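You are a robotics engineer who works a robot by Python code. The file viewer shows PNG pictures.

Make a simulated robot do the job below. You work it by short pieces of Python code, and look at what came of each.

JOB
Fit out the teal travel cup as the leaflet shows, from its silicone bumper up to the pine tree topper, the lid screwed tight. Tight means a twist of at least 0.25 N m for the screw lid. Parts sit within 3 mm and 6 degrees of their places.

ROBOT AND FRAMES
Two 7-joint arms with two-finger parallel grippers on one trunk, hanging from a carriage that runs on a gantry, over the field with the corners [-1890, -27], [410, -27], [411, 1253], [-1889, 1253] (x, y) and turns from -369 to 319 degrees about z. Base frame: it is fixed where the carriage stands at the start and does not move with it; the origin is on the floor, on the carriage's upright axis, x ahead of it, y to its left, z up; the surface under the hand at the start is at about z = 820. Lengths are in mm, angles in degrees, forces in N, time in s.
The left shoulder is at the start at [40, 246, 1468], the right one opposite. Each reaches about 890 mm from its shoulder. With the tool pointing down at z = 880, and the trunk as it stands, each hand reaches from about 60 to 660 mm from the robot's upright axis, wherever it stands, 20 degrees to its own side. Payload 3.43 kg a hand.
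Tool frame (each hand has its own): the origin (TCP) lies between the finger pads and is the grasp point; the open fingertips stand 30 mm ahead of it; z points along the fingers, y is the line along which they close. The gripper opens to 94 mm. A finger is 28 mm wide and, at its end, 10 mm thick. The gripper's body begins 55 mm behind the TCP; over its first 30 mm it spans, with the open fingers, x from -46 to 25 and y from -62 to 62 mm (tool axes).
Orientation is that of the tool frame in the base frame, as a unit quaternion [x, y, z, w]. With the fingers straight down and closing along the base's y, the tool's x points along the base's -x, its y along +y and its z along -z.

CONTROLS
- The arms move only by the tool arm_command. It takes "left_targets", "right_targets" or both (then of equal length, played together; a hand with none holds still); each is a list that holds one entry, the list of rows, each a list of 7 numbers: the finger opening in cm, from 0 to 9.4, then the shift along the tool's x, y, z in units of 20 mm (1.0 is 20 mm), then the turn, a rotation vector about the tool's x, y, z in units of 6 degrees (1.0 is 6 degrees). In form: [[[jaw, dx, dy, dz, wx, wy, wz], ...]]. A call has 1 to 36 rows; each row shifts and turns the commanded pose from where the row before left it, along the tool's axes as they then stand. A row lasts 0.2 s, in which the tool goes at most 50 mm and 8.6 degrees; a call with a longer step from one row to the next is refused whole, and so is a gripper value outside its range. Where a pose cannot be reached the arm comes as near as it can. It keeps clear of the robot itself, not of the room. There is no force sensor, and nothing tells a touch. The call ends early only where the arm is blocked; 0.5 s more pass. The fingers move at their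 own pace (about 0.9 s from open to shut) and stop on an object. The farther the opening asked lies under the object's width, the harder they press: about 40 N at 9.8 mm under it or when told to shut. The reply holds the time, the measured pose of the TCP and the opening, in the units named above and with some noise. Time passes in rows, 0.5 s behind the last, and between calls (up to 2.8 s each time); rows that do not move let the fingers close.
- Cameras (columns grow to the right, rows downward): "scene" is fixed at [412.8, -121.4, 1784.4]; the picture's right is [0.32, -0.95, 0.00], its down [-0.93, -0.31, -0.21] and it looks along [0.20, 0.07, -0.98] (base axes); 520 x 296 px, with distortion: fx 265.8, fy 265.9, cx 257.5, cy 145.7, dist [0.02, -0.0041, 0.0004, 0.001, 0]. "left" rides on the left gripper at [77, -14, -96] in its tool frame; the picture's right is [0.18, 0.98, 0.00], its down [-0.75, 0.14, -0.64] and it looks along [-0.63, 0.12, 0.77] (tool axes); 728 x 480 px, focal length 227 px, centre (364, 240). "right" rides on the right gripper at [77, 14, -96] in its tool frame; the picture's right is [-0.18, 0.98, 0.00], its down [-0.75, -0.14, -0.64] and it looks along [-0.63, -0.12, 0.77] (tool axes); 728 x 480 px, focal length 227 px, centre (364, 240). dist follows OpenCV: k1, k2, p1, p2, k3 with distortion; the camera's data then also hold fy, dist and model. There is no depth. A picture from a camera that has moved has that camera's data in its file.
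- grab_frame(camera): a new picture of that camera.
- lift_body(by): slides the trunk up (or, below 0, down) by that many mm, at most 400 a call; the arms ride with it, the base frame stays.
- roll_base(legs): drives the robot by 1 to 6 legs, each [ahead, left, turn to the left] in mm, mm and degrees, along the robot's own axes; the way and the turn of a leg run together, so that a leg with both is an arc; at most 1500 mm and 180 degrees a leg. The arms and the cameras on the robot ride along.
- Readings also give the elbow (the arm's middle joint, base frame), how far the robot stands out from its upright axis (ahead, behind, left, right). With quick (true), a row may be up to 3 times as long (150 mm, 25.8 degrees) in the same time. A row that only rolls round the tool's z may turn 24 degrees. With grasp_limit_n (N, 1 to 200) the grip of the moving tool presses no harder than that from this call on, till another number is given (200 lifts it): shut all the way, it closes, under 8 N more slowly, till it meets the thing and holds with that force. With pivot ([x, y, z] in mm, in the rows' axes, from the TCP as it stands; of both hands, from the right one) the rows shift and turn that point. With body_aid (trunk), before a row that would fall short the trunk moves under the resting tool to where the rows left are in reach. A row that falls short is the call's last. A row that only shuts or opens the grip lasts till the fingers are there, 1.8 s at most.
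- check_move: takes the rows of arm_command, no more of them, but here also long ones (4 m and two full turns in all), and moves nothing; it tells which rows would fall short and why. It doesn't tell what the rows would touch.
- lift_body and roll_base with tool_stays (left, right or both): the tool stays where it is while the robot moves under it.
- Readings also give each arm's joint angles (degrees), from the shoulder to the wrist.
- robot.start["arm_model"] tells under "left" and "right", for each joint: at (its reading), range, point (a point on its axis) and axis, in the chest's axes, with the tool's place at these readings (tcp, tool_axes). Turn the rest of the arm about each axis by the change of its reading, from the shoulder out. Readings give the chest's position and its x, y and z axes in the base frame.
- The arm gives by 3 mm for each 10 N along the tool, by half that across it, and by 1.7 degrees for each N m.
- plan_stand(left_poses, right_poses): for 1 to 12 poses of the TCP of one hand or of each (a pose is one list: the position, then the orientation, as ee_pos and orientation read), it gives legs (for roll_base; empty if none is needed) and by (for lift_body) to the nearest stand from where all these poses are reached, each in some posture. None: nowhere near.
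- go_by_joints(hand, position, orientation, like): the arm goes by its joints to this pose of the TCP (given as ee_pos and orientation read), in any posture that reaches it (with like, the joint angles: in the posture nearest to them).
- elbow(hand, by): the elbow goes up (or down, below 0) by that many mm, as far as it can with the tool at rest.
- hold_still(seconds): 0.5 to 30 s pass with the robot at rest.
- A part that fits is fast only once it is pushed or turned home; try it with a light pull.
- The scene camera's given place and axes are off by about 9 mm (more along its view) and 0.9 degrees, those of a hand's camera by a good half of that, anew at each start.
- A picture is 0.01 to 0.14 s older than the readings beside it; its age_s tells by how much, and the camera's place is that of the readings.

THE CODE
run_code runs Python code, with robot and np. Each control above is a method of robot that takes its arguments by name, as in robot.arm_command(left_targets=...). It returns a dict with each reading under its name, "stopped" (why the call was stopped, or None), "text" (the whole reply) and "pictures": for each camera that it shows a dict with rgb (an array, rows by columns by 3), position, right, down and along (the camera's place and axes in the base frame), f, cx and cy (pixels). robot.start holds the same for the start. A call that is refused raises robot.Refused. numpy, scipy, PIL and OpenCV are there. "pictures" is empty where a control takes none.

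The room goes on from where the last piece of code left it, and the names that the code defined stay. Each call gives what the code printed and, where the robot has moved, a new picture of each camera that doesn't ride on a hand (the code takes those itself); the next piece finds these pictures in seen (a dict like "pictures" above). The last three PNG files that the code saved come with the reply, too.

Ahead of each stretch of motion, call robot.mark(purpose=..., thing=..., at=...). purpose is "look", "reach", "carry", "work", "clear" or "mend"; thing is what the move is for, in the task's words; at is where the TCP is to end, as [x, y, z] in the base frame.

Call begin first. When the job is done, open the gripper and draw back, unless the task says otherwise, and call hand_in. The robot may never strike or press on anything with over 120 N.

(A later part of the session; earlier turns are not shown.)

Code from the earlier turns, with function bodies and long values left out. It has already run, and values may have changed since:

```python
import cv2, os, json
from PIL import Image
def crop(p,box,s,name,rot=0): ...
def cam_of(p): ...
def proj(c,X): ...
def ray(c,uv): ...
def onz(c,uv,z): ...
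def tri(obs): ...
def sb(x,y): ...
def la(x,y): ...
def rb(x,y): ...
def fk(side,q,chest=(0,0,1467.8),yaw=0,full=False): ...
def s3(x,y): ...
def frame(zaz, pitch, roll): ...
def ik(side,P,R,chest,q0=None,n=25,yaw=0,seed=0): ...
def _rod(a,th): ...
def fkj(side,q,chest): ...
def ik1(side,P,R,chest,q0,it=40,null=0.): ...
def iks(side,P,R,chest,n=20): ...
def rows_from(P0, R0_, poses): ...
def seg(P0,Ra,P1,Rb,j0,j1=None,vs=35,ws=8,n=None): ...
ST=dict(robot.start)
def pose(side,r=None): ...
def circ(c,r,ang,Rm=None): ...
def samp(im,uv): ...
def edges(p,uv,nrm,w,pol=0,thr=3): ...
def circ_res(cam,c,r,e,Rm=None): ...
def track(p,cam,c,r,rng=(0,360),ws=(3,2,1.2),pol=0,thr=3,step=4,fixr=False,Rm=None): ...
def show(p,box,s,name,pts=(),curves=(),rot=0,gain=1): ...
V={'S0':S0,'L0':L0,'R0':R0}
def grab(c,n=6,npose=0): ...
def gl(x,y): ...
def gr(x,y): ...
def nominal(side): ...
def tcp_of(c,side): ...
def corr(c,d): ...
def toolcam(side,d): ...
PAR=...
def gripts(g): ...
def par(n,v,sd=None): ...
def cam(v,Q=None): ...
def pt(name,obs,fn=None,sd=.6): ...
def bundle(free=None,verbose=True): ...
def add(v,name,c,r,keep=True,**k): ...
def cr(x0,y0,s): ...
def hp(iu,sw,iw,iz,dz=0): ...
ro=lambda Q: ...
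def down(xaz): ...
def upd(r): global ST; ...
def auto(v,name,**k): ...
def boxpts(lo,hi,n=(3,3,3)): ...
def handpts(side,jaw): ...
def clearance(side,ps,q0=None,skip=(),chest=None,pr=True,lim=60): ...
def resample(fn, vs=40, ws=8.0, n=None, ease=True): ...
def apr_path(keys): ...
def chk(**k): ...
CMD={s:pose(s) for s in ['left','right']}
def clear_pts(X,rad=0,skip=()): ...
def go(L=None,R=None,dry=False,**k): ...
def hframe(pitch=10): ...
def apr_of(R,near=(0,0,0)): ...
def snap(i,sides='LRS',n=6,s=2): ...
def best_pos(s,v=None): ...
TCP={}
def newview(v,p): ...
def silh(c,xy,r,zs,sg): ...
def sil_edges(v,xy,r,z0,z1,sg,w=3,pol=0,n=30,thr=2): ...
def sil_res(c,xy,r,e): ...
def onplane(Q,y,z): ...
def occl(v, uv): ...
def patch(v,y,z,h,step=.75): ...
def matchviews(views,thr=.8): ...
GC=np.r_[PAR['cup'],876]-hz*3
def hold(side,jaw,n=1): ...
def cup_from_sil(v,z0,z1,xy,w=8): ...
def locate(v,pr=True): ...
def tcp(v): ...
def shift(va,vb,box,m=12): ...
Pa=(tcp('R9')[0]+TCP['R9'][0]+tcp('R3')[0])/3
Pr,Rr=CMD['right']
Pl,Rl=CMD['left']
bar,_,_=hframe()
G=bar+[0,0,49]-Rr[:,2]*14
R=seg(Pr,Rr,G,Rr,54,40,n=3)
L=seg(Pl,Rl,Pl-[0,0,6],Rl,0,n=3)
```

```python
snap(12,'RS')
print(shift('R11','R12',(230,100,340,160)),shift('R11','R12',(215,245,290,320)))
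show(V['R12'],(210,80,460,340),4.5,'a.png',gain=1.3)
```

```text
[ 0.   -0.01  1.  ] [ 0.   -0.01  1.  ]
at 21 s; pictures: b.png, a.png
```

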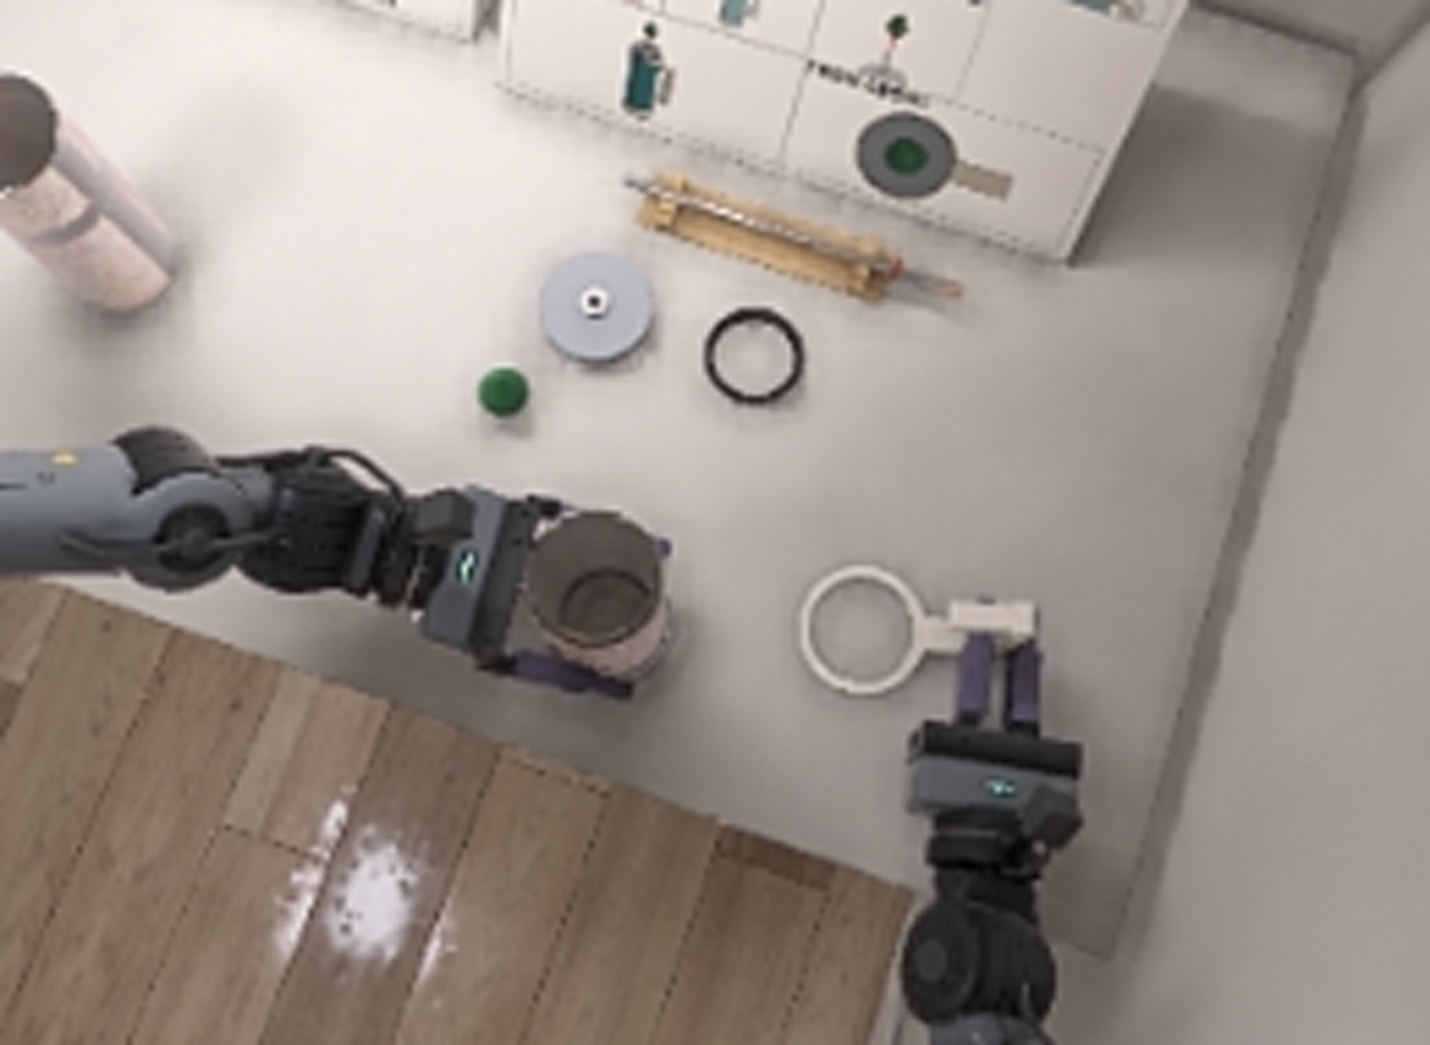

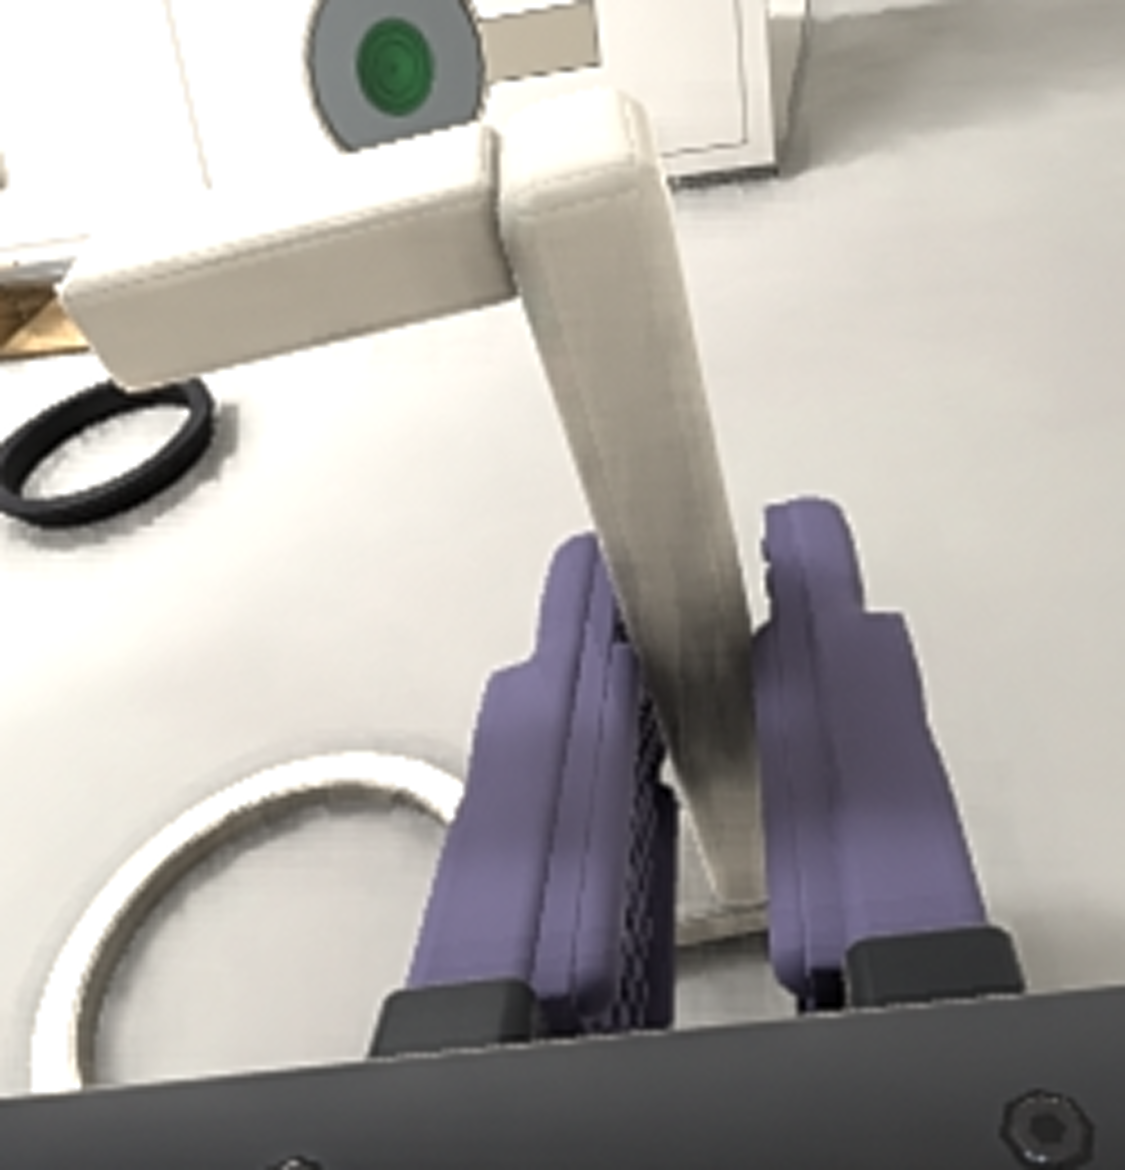

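```python
tc=toolcam('right',PAR['right'])
def ony(c,uv,y):
    d=ray(c,uv); return c['t']+d*((y-c['t'][1])/d[:,1])[:,None]
def onx(c,uv,x):
    d=ray(c,uv); return c['t']+d*((x-c['t'][0])/d[:,0])[:,None]
print('rail fronts y=-45',ony(tc,[gr(392,222),gr(438,310)],-45),'tip',ony(tc,[gr(415,145),gr(461,240)],-48))
a=cr(210,80,4.5)
for x in (13,15): print(x,onx(tc,[a(755,637),a(768,507),a(635,648),a(610,645),a(598,535)],x))
auto('R12','lid_o'); matchviews(['R12'],.93); locate('R12'); P12,Rt12=tcp('R12'); print(P12)
t=add('R12','x',np.r_[PAR['ring'],824.6],41.6,keep=False,pol=-1,rng=(-10,130),fixr=True); t2=add('S12','x',np.r_[PAR['ring'],824.6],41.3,keep=False,pol=-1,rng=(-40,250),ws=(1.5,1))
print('ring in tool',Rt12.T@(t['c']-P12))
show(V['R0'],(240,195,320,330),9,'a.png',gain=2.3)
```

```text
rail fronts y=-45 [[ 13.35 -45.     3.08]
 [ -8.78 -45.     2.87]] tip [[ 13.58 -48.    29.36]
 [-13.1  -48.    30.37]]
13 [[ 13.     6.87   1.97]
 [ 13.     9.74  31.44]
 [ 13.    -6.85   3.27]
 [ 13.    -9.87   4.62]
 [ 13.   -13.51  31.32]]
15 [[ 15.     7.05  -0.91]
 [ 15.     9.83  27.65]
 [ 15.    -6.25   0.35]
 [ 15.    -9.17   1.65]
 [ 15.   -12.7   27.54]]
R12 lid_o [692.63  37.55 833.53] 38.85 0.24 84 90
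fin R12:0.99(-0.9,0.3)
top 
s5 R12:0.99(-1.1,0.1)
s6 R12:0.99(-0.8,0.1)
t7 R12:0.99(-0.5,0.0)
ti 
s4 
s3 
s2 
s1 
n5 R12:0.99(-1.3,-0.0)
locate R12 [-0.66 -0.28 -0.1  -0.01 -0.09 -0.06] rms 1.218533933142293
[ 549.68 -285.68  871.9 ]
R12 x [ 543.16 -203.19  824.6 ] 41.6 0.14 35 35
S12 x [ 542.62 -203.08  824.6 ] 41.49 0.12 73 73
ring in tool [-45.25 -82.35  16.  ]
at 21 s; pictures: a.png
```

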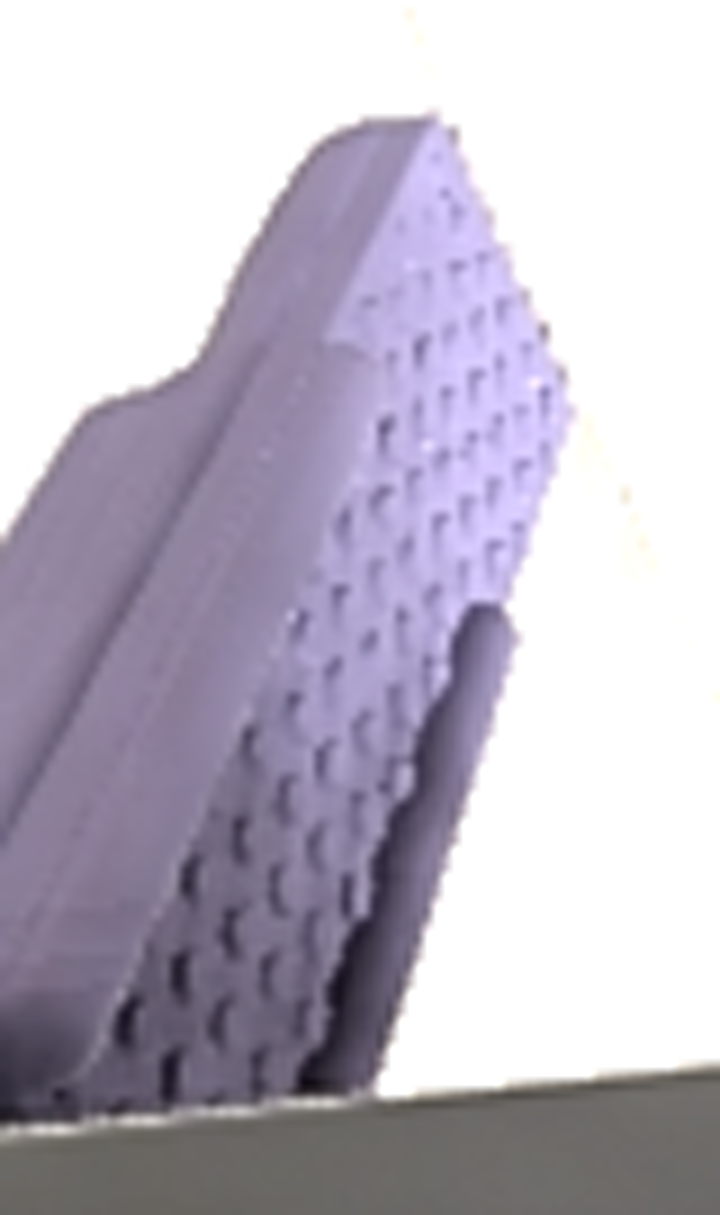

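```python
bar2=bar+[0.3,1.8,0]; Pr,Rr=CMD['right']; Rh2=frame(15,10,0)
G2=bar2+[0,0,0]+Rh2[:,2]*8; G2[2]=869.5; G2-= [0.8,-0.3,0]
R=[(Pr,Rr,30)]+seg(Pr,Rr,G2,Rh2,30,n=3)
qs=clearance('right',R,skip=('bar','stub')); print(G2,np.round(qs[-1][0]))
print(fkj('right',ST['right_joint angles'],ST['chest position'])[3][4], fkj('right',qs[-1][0],ST['chest position'])[3][4])
go(R=R,dry=True)
```

```text
right arm-wall 6@3; hand-table 15@3; hand-ring 16@3; wrist-table 22@3; arm-table 30@3; wrist-wall 45@3; hand-wall 56@3
[ 571.64 -277.78  869.5 ] [  8.  23.  38.  20. -68.  24. 142.]
[ 298.67 -340.99  933.21] [ 332.42 -362.5   939.66]
CHECK: every row is in reach
at 21 s; pictures: scene
```

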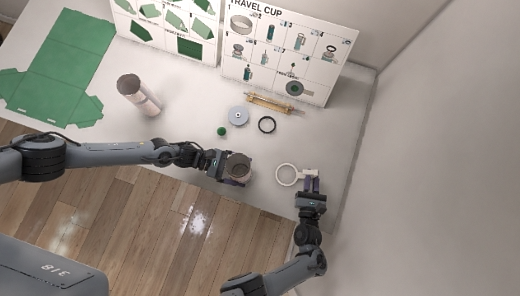

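```python
robot.mark(purpose='mend',thing='handle ring: firmer grip on its bar',at=G2.tolist())
if go(R=R+[(G2,Rh2,0)]*3): snap(13,'RS')
auto('R13','lid_o'); matchviews(['R13'],.93); locate('R13'); P13,Rt13=tcp('R13'); print(P13)
t2=add('S13','x',np.r_[PAR['ring'],824.6],41.3,keep=False,pol=-1,rng=(-40,250),ws=(1.5,1))
t=add('R13','x',t2['c'],41.6,keep=False,pol=-1,rng=(-5,80),fixr=True)
print('ring in tool',Rt13.T@(t['c']-P13),Rt13.T@(t2['c']-P13))
show(V['R13'],(190,60,480,340),4,'a.png',[t['e']],gain=1.2)
```

```text
t 24.0 stopped None
left [492.7, -42.5, 880.9] [0.585, -0.536, 0.449, 0.411] w 78.4 q [28.3, -3.5, -86.9, 41.2, -6.4, 29.5, -155.6] elb [343.7, 374.5, 1173.1]
right [573.2, -276.9, 869.5] [0.758, 0.099, 0.639, -0.083] w 17.1 q [8.4, 23.1, 36.5, 19.1, -67.5, 26.0, 142.3] elb [248.2, -218.8, 1168.1]
chest [141.3, 177.5, 1467.9] [139.0, 175.4, -0.2]
{"right joints allow a turn about the tool's z of": [30.0, -360.0]}
left err pos [0.3  0.68 1.4 ] rot(base) [ 0.01 -0.03  0.03]
right err pos [1.56 0.88 0.  ] rot(base) [ 0.03 -0.26 -0.15]
R13 lid_o [694.6   39.5  833.53] 39.0 0.3 74 90
fin R13:0.99(-1.2,1.3)
top R13:0.99(-0.7,1.1)
s5 R13:0.99(-1.5,1.0)
s6 R13:0.99(-1.1,0.9)
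t7 R13:0.99(-0.7,0.8)
ti 
s4 
s3 
s2 
s1 
n5 R13:0.97(-1.7,1.0)
locate R13 [-0.93 -0.11 -0.4  -0.05 -0.04 -0.02] rms 1.2663379325467454
[ 572.12 -277.9   868.35]
S13 x [ 542.62 -201.31  824.6 ] 41.45 0.11 73 73
R13 x [ 543.4 -201.2  824.6] 41.6 0.14 22 22
ring in tool [-44.43 -81.53  -0.74] [-44.56 -81.63  -1.52]
at 24 s; pictures: scene, b.png, a.png
```

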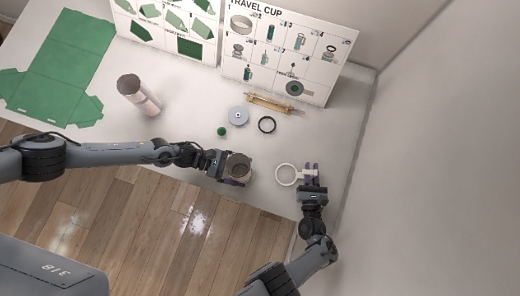

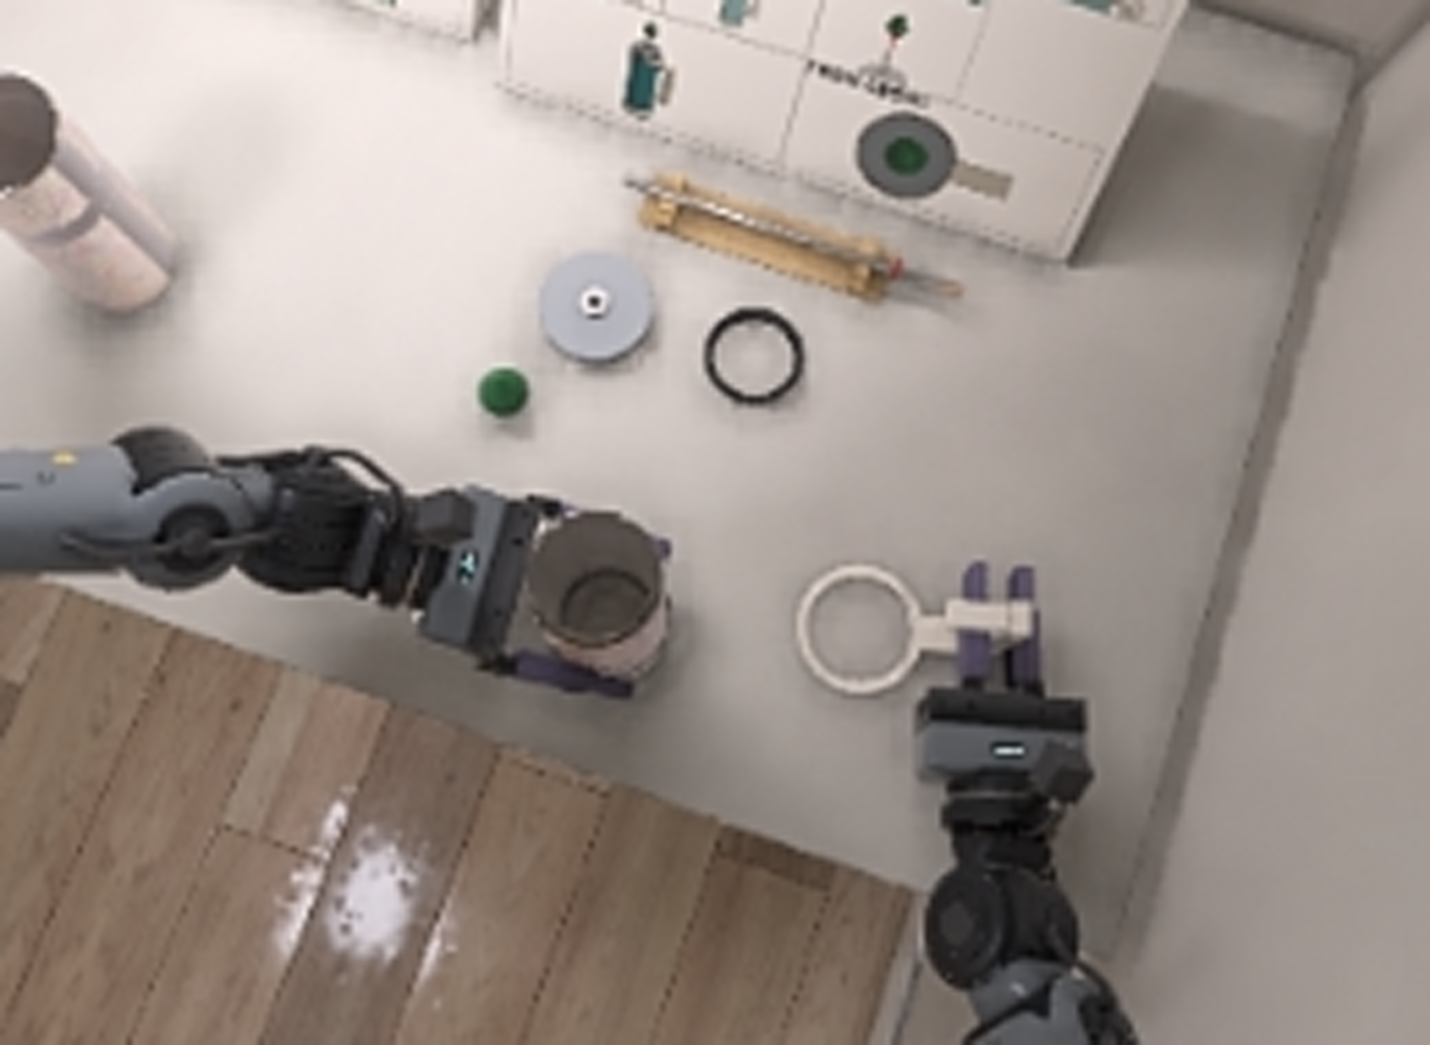

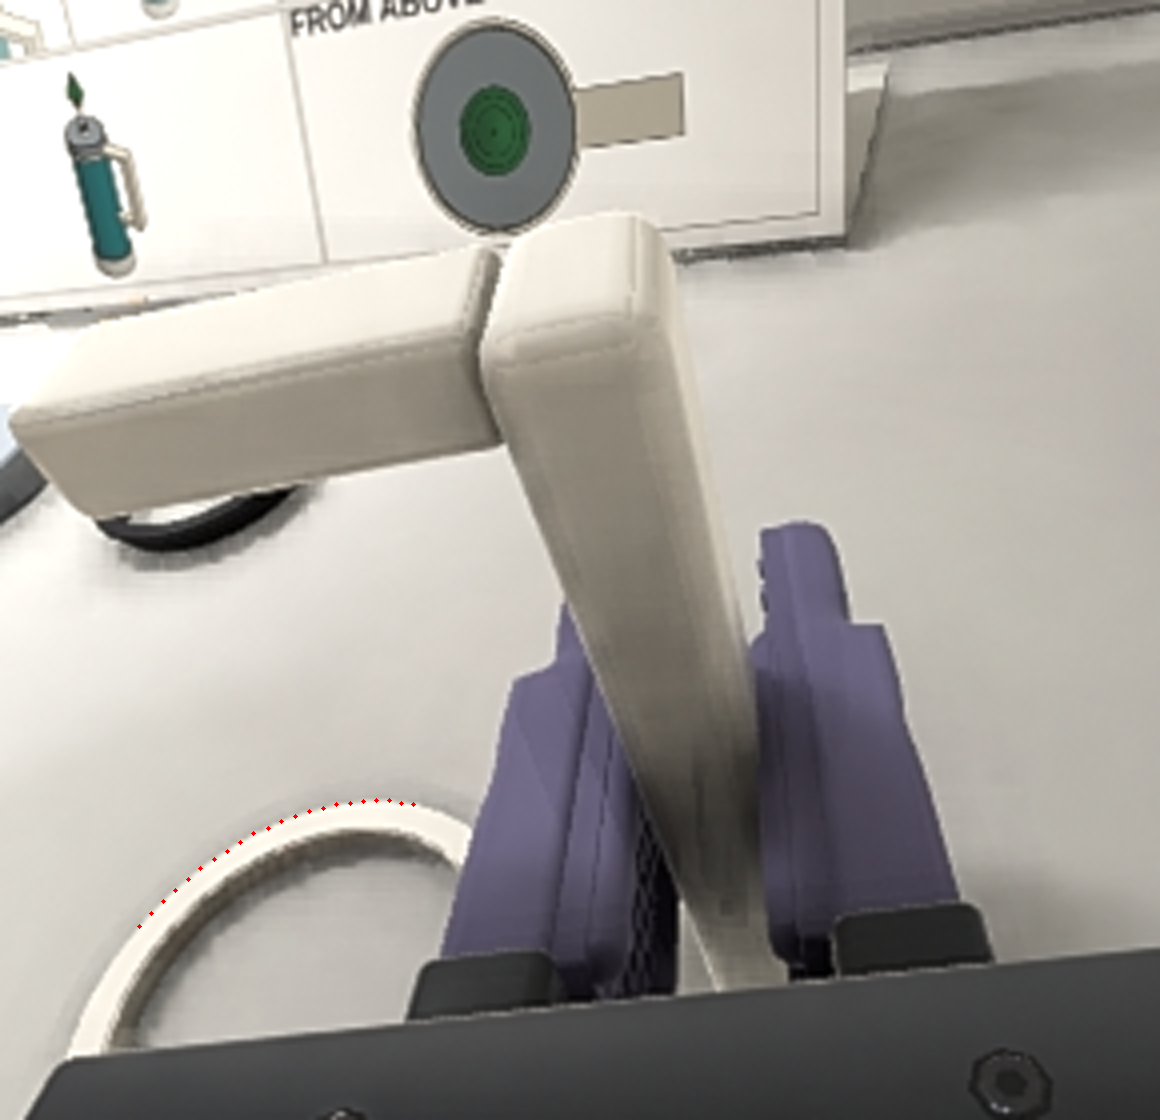

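```python
RING=np.array([-44.5,-81.5,-1.0]); NR=Rt13.T@np.array([0,0,1.]); U=np.array([0,1.,0]); U-=NR*(U@NR); U/=np.linalg.norm(U); Wd=np.cross(NR,U); HB=np.stack([U,Wd,NR],1)
hl=np.vstack([circ((0,0,0),41.6,range(0,360,15)),circ((0,0,-5.6),41.6,range(0,360,15)),circ((0,0,0),34.6,range(0,360,15)),boxpts((75,-10,-5.6),(88,10,109),(2,2,8)),boxpts((38,-8,98),(75,8,109),(4,3,2))])
HPTS=RING+hl@HB.T
CUP=np.array([492.5,-45.0]); ZB=823.3
WORLD={'cup':(*CUP,37.4,ZB+190.2),'neck':(*CUP,34,ZB+204.8),'tumbler':(621,368,44,1005),'tree':(612.6,74.3,17,867),'lid':(692,37,39,840)}
def partclear(ps,pts,lim=60):
    best={}
    for i,(P,R,j) in enumerate(ps):
        for k,v in clear_pts(pts@R.T+P).items():
            if v<best.get(k,(1e9,))[0]: best[k]=(v,i)
    print('part','; '.join(f'{k} {v:.1f}@{i}' for k,(v,i) in sorted(best.items(),key=lambda kv:kv[1][0]) if v<lim))
def handhand(ps,side='right'):
    o='left' if side=='right' else 'right'; Po,Ro=CMD[o]; X=handpts(o,ST[o+'_gripper_width'])@Ro.T+Po; m=[]
    for P,R,j in ps:
        Y=handpts(side,j)@R.T+P; m.append(np.linalg.norm(X[:,None]-Y[None],axis=2).min())
    print('hand-hand',round(min(m),1),'@',int(np.argmin(m)))
AL=90; Rf=frame(AL,-10,-180); print(Rf@NR)
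uf=Rf@U; HOV=np.r_[CUP,ZB+204.8+7]+uf*3-Rf@RING; print(HOV,uf)
Pr,Rr=CMD['right']
fr=apr_path([(0,*Pr,15,10,0,0),(.1,556,-264,915,12,8,-3,0),(.28,520,-235,975,14,5,-45,0),(.46,478,-205,1005,22,0,-90,0),(.64,428,-168,1012,40,-6,-142,0),(.8,392,-115,1005,64,-10,-180,0),(.92,388,-58,997,84,-10,-180,0),(1,*HOV,AL,-10,-180,0)])
R=resample(fr,vs=35,ws=8.2); print(len(R)); R17=[(p,r,17) for p,r,j in R]
qs=clearance('right',R17); partclear(R,HPTS); handhand(R17)
for q,e,el in qs[::3]+qs[-1:]: print(np.round(q),round(e,1),np.round(el),np.round(fkj('right',q,ST['chest position'])[3][4]))
go(R=R+[(HOV-[0,0,26],Rf,0)],dry=True)
```

```text
[-0.  0. -1.]
[408.   -36.29 991.45] [-1. -0.  0.]
29
right hand-cup 9@28; hand-neck 13@28; arm-wall 29@0; hand-table 30@0; wrist-table 36@0; arm-table 44@0; wrist-wall 54@0
part cup 3.7@28; neck 6.8@28; table 16.2@0
hand-hand 35.6 @ 28
[  5.  13.  60.  34. -74.   4. 140.] 0.0 [ 226. -170. 1146.] [ 311. -339.  933.]
[ -6.  -0.  59.  69. -72.   5. 140.] 0.0 [ 164.  -94. 1129.] [ 281. -311.  986.]
[-15.   1.  49.  80. -65.  14. 125.] 0.0 [ 113.  -96. 1136.] [ 267. -303. 1015.]
[-23.   4.  41.  87. -58.  22. 108.] 0.0 [  69. -113. 1150.] [ 252. -299. 1036.]
[-30.  10.  34.  90. -54.  31.  88.] 0.0 [  39. -143. 1168.] [ 240. -303. 1046.]
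[-34.  17.  27.  89. -51.  41.  65.] 0.0 [  24. -181. 1188.] [ 236. -312. 1049.]
[-37.  26.  18.  88. -48.  51.  42.] 0.0 [  26. -225. 1209.] [ 240. -323. 1050.]
[-36.  36.   7.  86. -45.  60.  18.] 0.0 [  46. -271. 1230.] [ 256. -328. 1046.]
[-27.  48. -14.  82. -42.  69.  -4.] 0.0 [ 101. -316. 1248.] [ 295. -321. 1040.]
[  6.  53. -55.  77. -48.  73. -10.] 0.0 [ 221. -324. 1246.] [ 398. -268. 1030.]
[ 12.  51. -61.  74. -49.  74. -10.] 0.0 [ 244. -316. 1243.] [ 421. -257. 1028.]
CHECK: every row is in reach
at 24 s; pictures: scene
```

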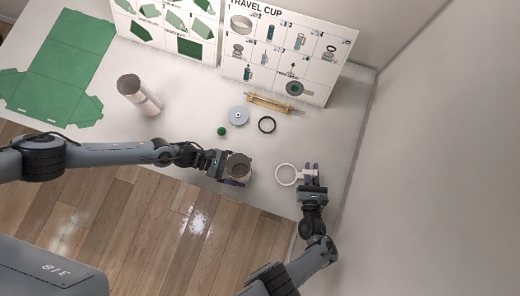

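```python
k=24; print(R[k-1][0]); RP=R
robot.mark(purpose='carry',thing='handle ring',at=HOV.tolist())
if go(R=RP[:k]): snap(14)
print(shift('R13','R14',(230,135,290,175)),shift('R13','R14',(225,255,300,280)))
```

```text
[ 398.28 -132.58 1007.68]
t 29.3 stopped None
left [493.2, -43.7, 880.2] [0.584, -0.536, 0.45, 0.412] w 78.4 q [28.3, -3.4, -86.9, 41.3, -6.4, 29.5, -155.6] elb [343.7, 374.5, 1173.1]
right [398.2, -132.4, 1005.9] [-0.279, 0.582, 0.39, 0.656] w 17.1 q [-28.3, 36.6, 3.9, 77.8, -67.0, 61.0, -13.5] elb [81.1, -270.1, 1214.1]
chest [140.8, 177.8, 1467.5] [139.0, 175.4, -0.2]
{"right joints allow a turn about the tool's z of": [190.0, -250.0]}
left err pos [ 0.8  -0.52  0.7 ] rot(base) [-0.16 -0.08 -0.04]
right err pos [-0.08  0.18 -1.78] rot(base) [ 0.01 -0.17 -0.24]
[-8.63  3.05  0.91] [-1.66 -6.89  0.59]
at 29 s; pictures: scene, a.png, b.png, c.png
```

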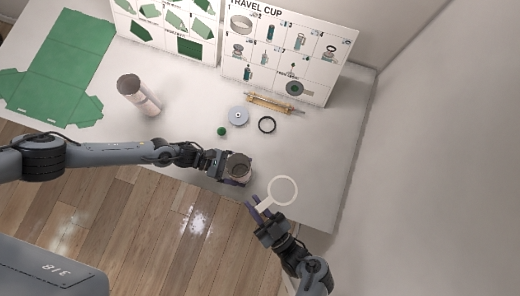

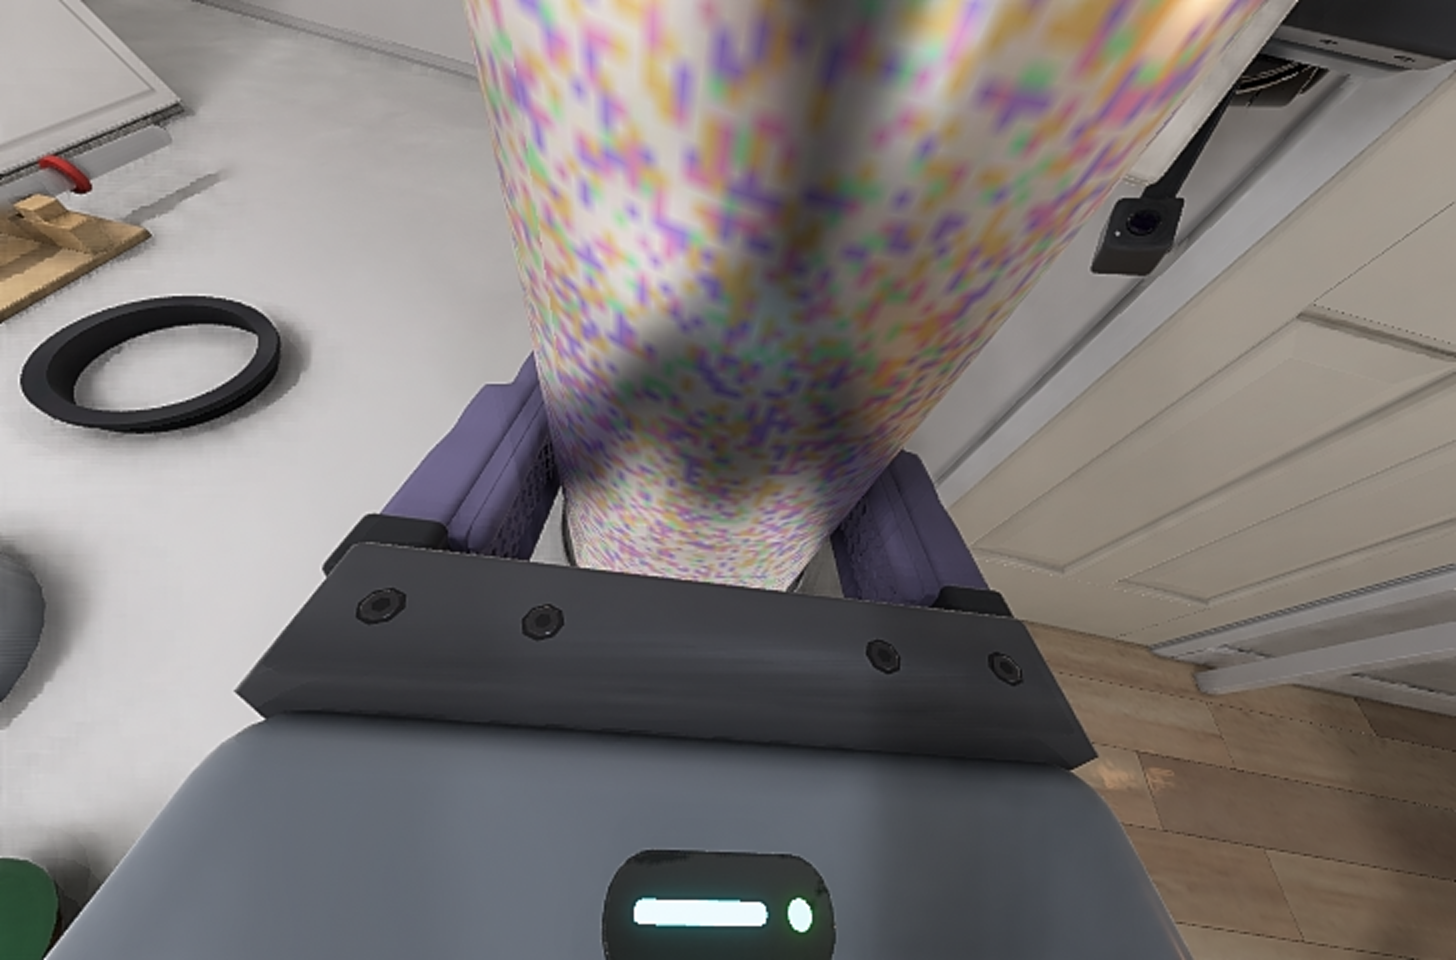

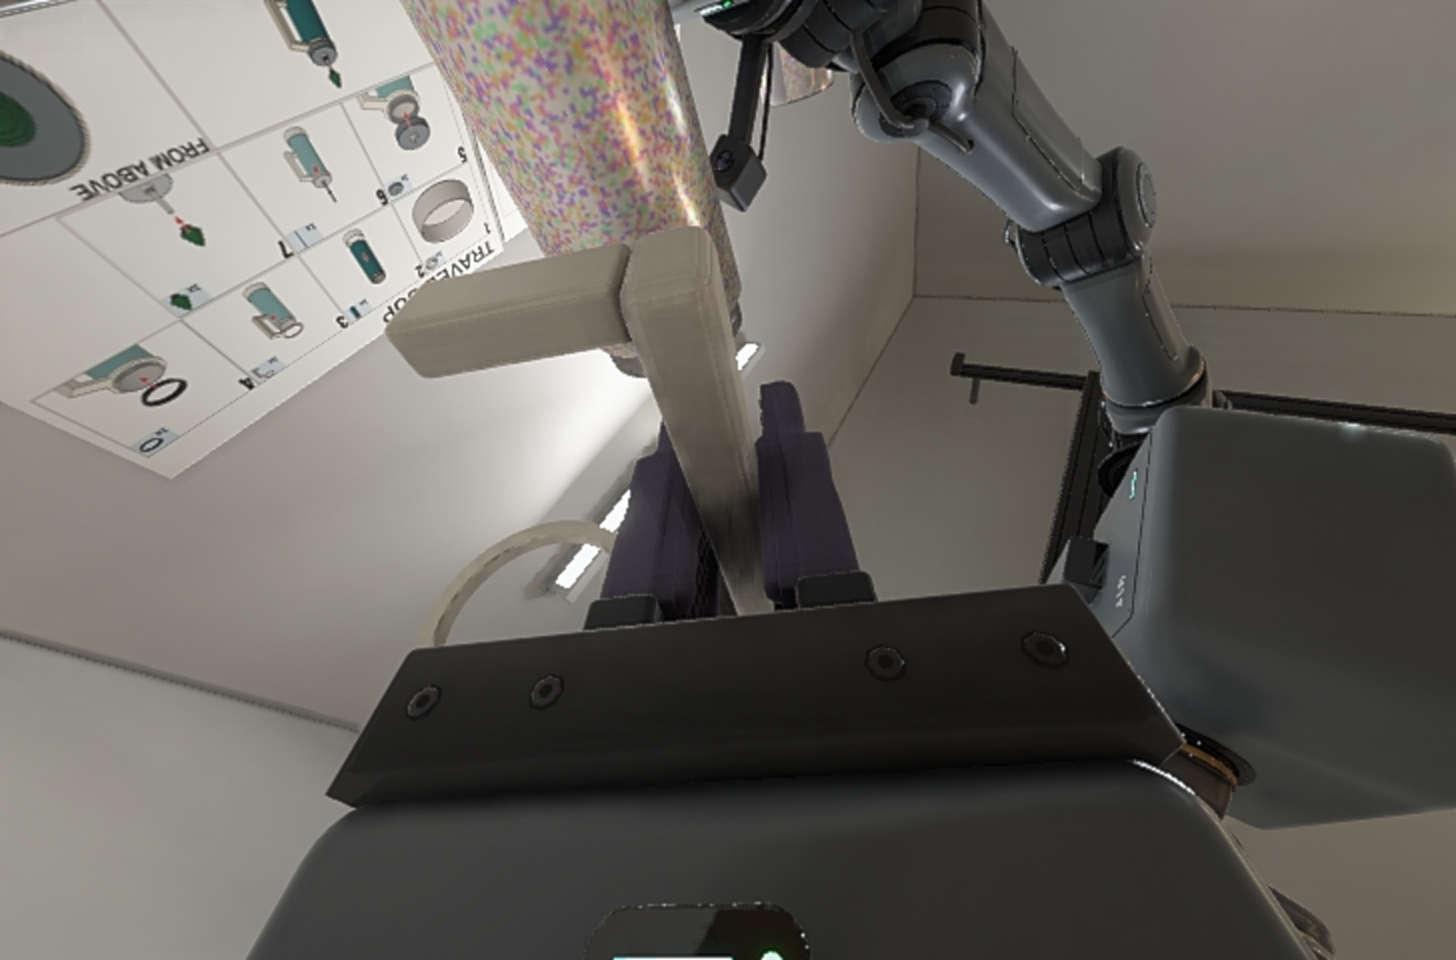

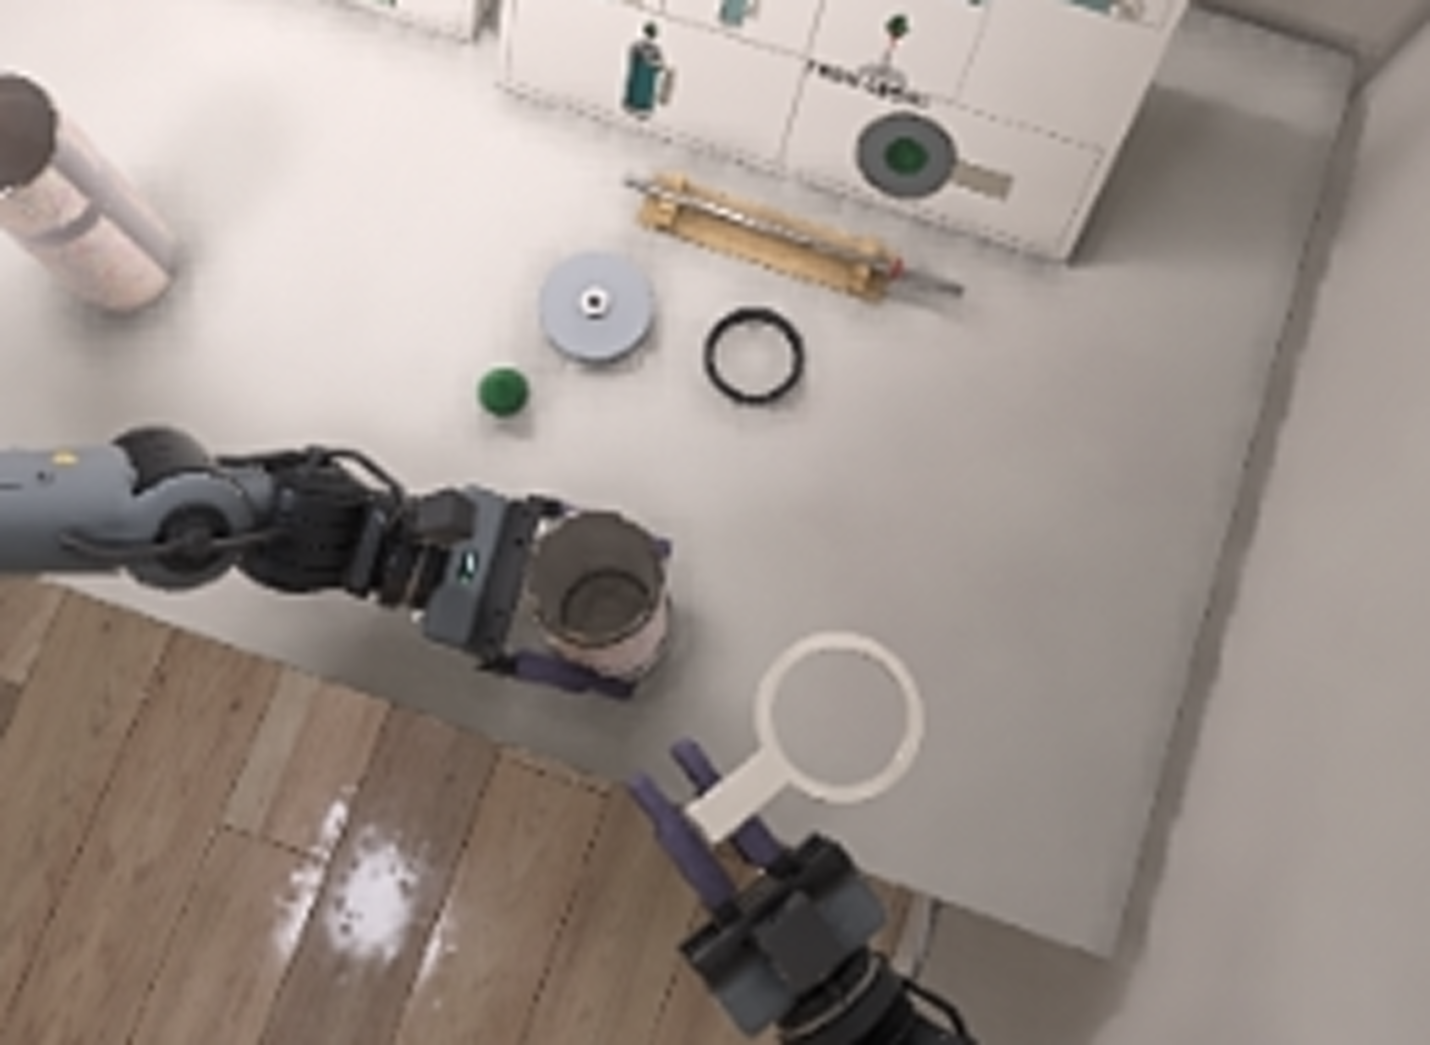

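```python
matchviews(['R14'],.9); locate('R14'); P,Rt=tcp('R14'); print(P,TCP['R14'][0],CMD['right'][0])
top=P+Rt@(RING-NR*5.6); print('pred ring top',top)
t=add('S14','x',top,41.4,keep=False,pol=-1,rng=(-170,120),ws=(1.5,1)); t=add('S14','x',top,34.7,keep=False,pol=1,ws=(1.5,1))
xy,es,f=cup_from_sil('R14',925,975,CUP,w=4); print('cup R',xy,np.median(np.abs(f)))
auto('L14','seal_o',pol=1,rng=(-80,80)); locate('L14'); xy,es,f=cup_from_sil('L14',890,960,CUP,w=4); print('cup L',xy,np.median(np.abs(f)),tcp('L14')[0])
t=add('S14','x',np.r_[CUP,ZB+204],33.8,keep=False,pol=1,rng=(-60,60),fixr=True,ws=(1.5,1)); t2=add('S14','x',np.r_[CUP,ZB+190.2],36.76,keep=False,pol=1,rng=(-180,-60),fixr=True,ws=(1.5,1))
robot.mark(purpose='carry',thing='handle ring',at=HOV.tolist())
if go(R=RP[k:]): snap(15)
show(V['S15'],(205,140,285,215),15,'c.png')
```

```text
fin 
top 
s5 R14:0.99(0.6,0.5)
s6 R14:0.99(0.7,0.6)
t7 R14:0.99(0.8,0.7)
ti R14:0.99(0.6,0.8)
s4 R14:0.98(0.6,1.0)
s3 R14:0.99(0.7,0.6)
s2 R14:0.99(0.7,0.4)
s1 R14:0.98(0.6,0.2)
n5 R14:0.97(0.7,0.4)
locate R14 [ 0.71 -0.08 -0.1   0.18  0.06 -0.09] rms 1.573296915355144
[ 399.23 -133.09 1006.16] [ 398.35 -132.63 1006.15] [ 398.28 -132.58 1007.68]
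pred ring top [ 466.69 -186.42 1048.  ]
S14 x [ 465.89 -186.48 1048.  ] 41.56 0.14 73 73
S14 x [ 466.46 -186.72 1048.  ] 34.33 0.17 90 90
cup R [494.74 -44.53] 0.11181685413529152
L14 seal_o [694.71 -78.2  828.22] 33.87 0.15 40 40
locate L14 [ 0.23  1.59 -0.03  0.04 -0.01  0.06] rms 0.21377955754917063
cup L [492.46 -45.92] 0.1341886988031824 [493.29 -41.45 879.38]
S14 x [ 495.15  -47.57 1027.3 ] 33.8 0.26 29 30
S14 x [ 494.11  -44.98 1013.5 ] 36.76 0.2 30 30
t 31.4 stopped None
left [493.2, -43.8, 880.2] [0.585, -0.535, 0.45, 0.411] w 78.4 q [28.4, -3.3, -86.8, 41.6, -6.4, 29.3, -155.5] elb [345.9, 375.4, 1175.4]
right [408.6, -36.4, 991.7] [-0.457, 0.455, 0.541, 0.541] w 17.1 q [11.2, 47.0, -53.6, 68.4, -68.5, 71.0, -25.2] elb [246.4, -300.3, 1223.1]
chest [140.8, 177.7, 1467.1] [139.0, 175.4, -0.2]
{"right joints allow a turn about the tool's z of": [210.0, -260.0]}
left err pos [ 0.8  -0.62  0.7 ] rot(base) [-0.1  -0.05  0.14]
right err pos [ 0.6  -0.11  0.25] rot(base) [-0.25 -0.12  0.1 ]
at 31 s; pictures: scene, a.png, b.png, c.png
```

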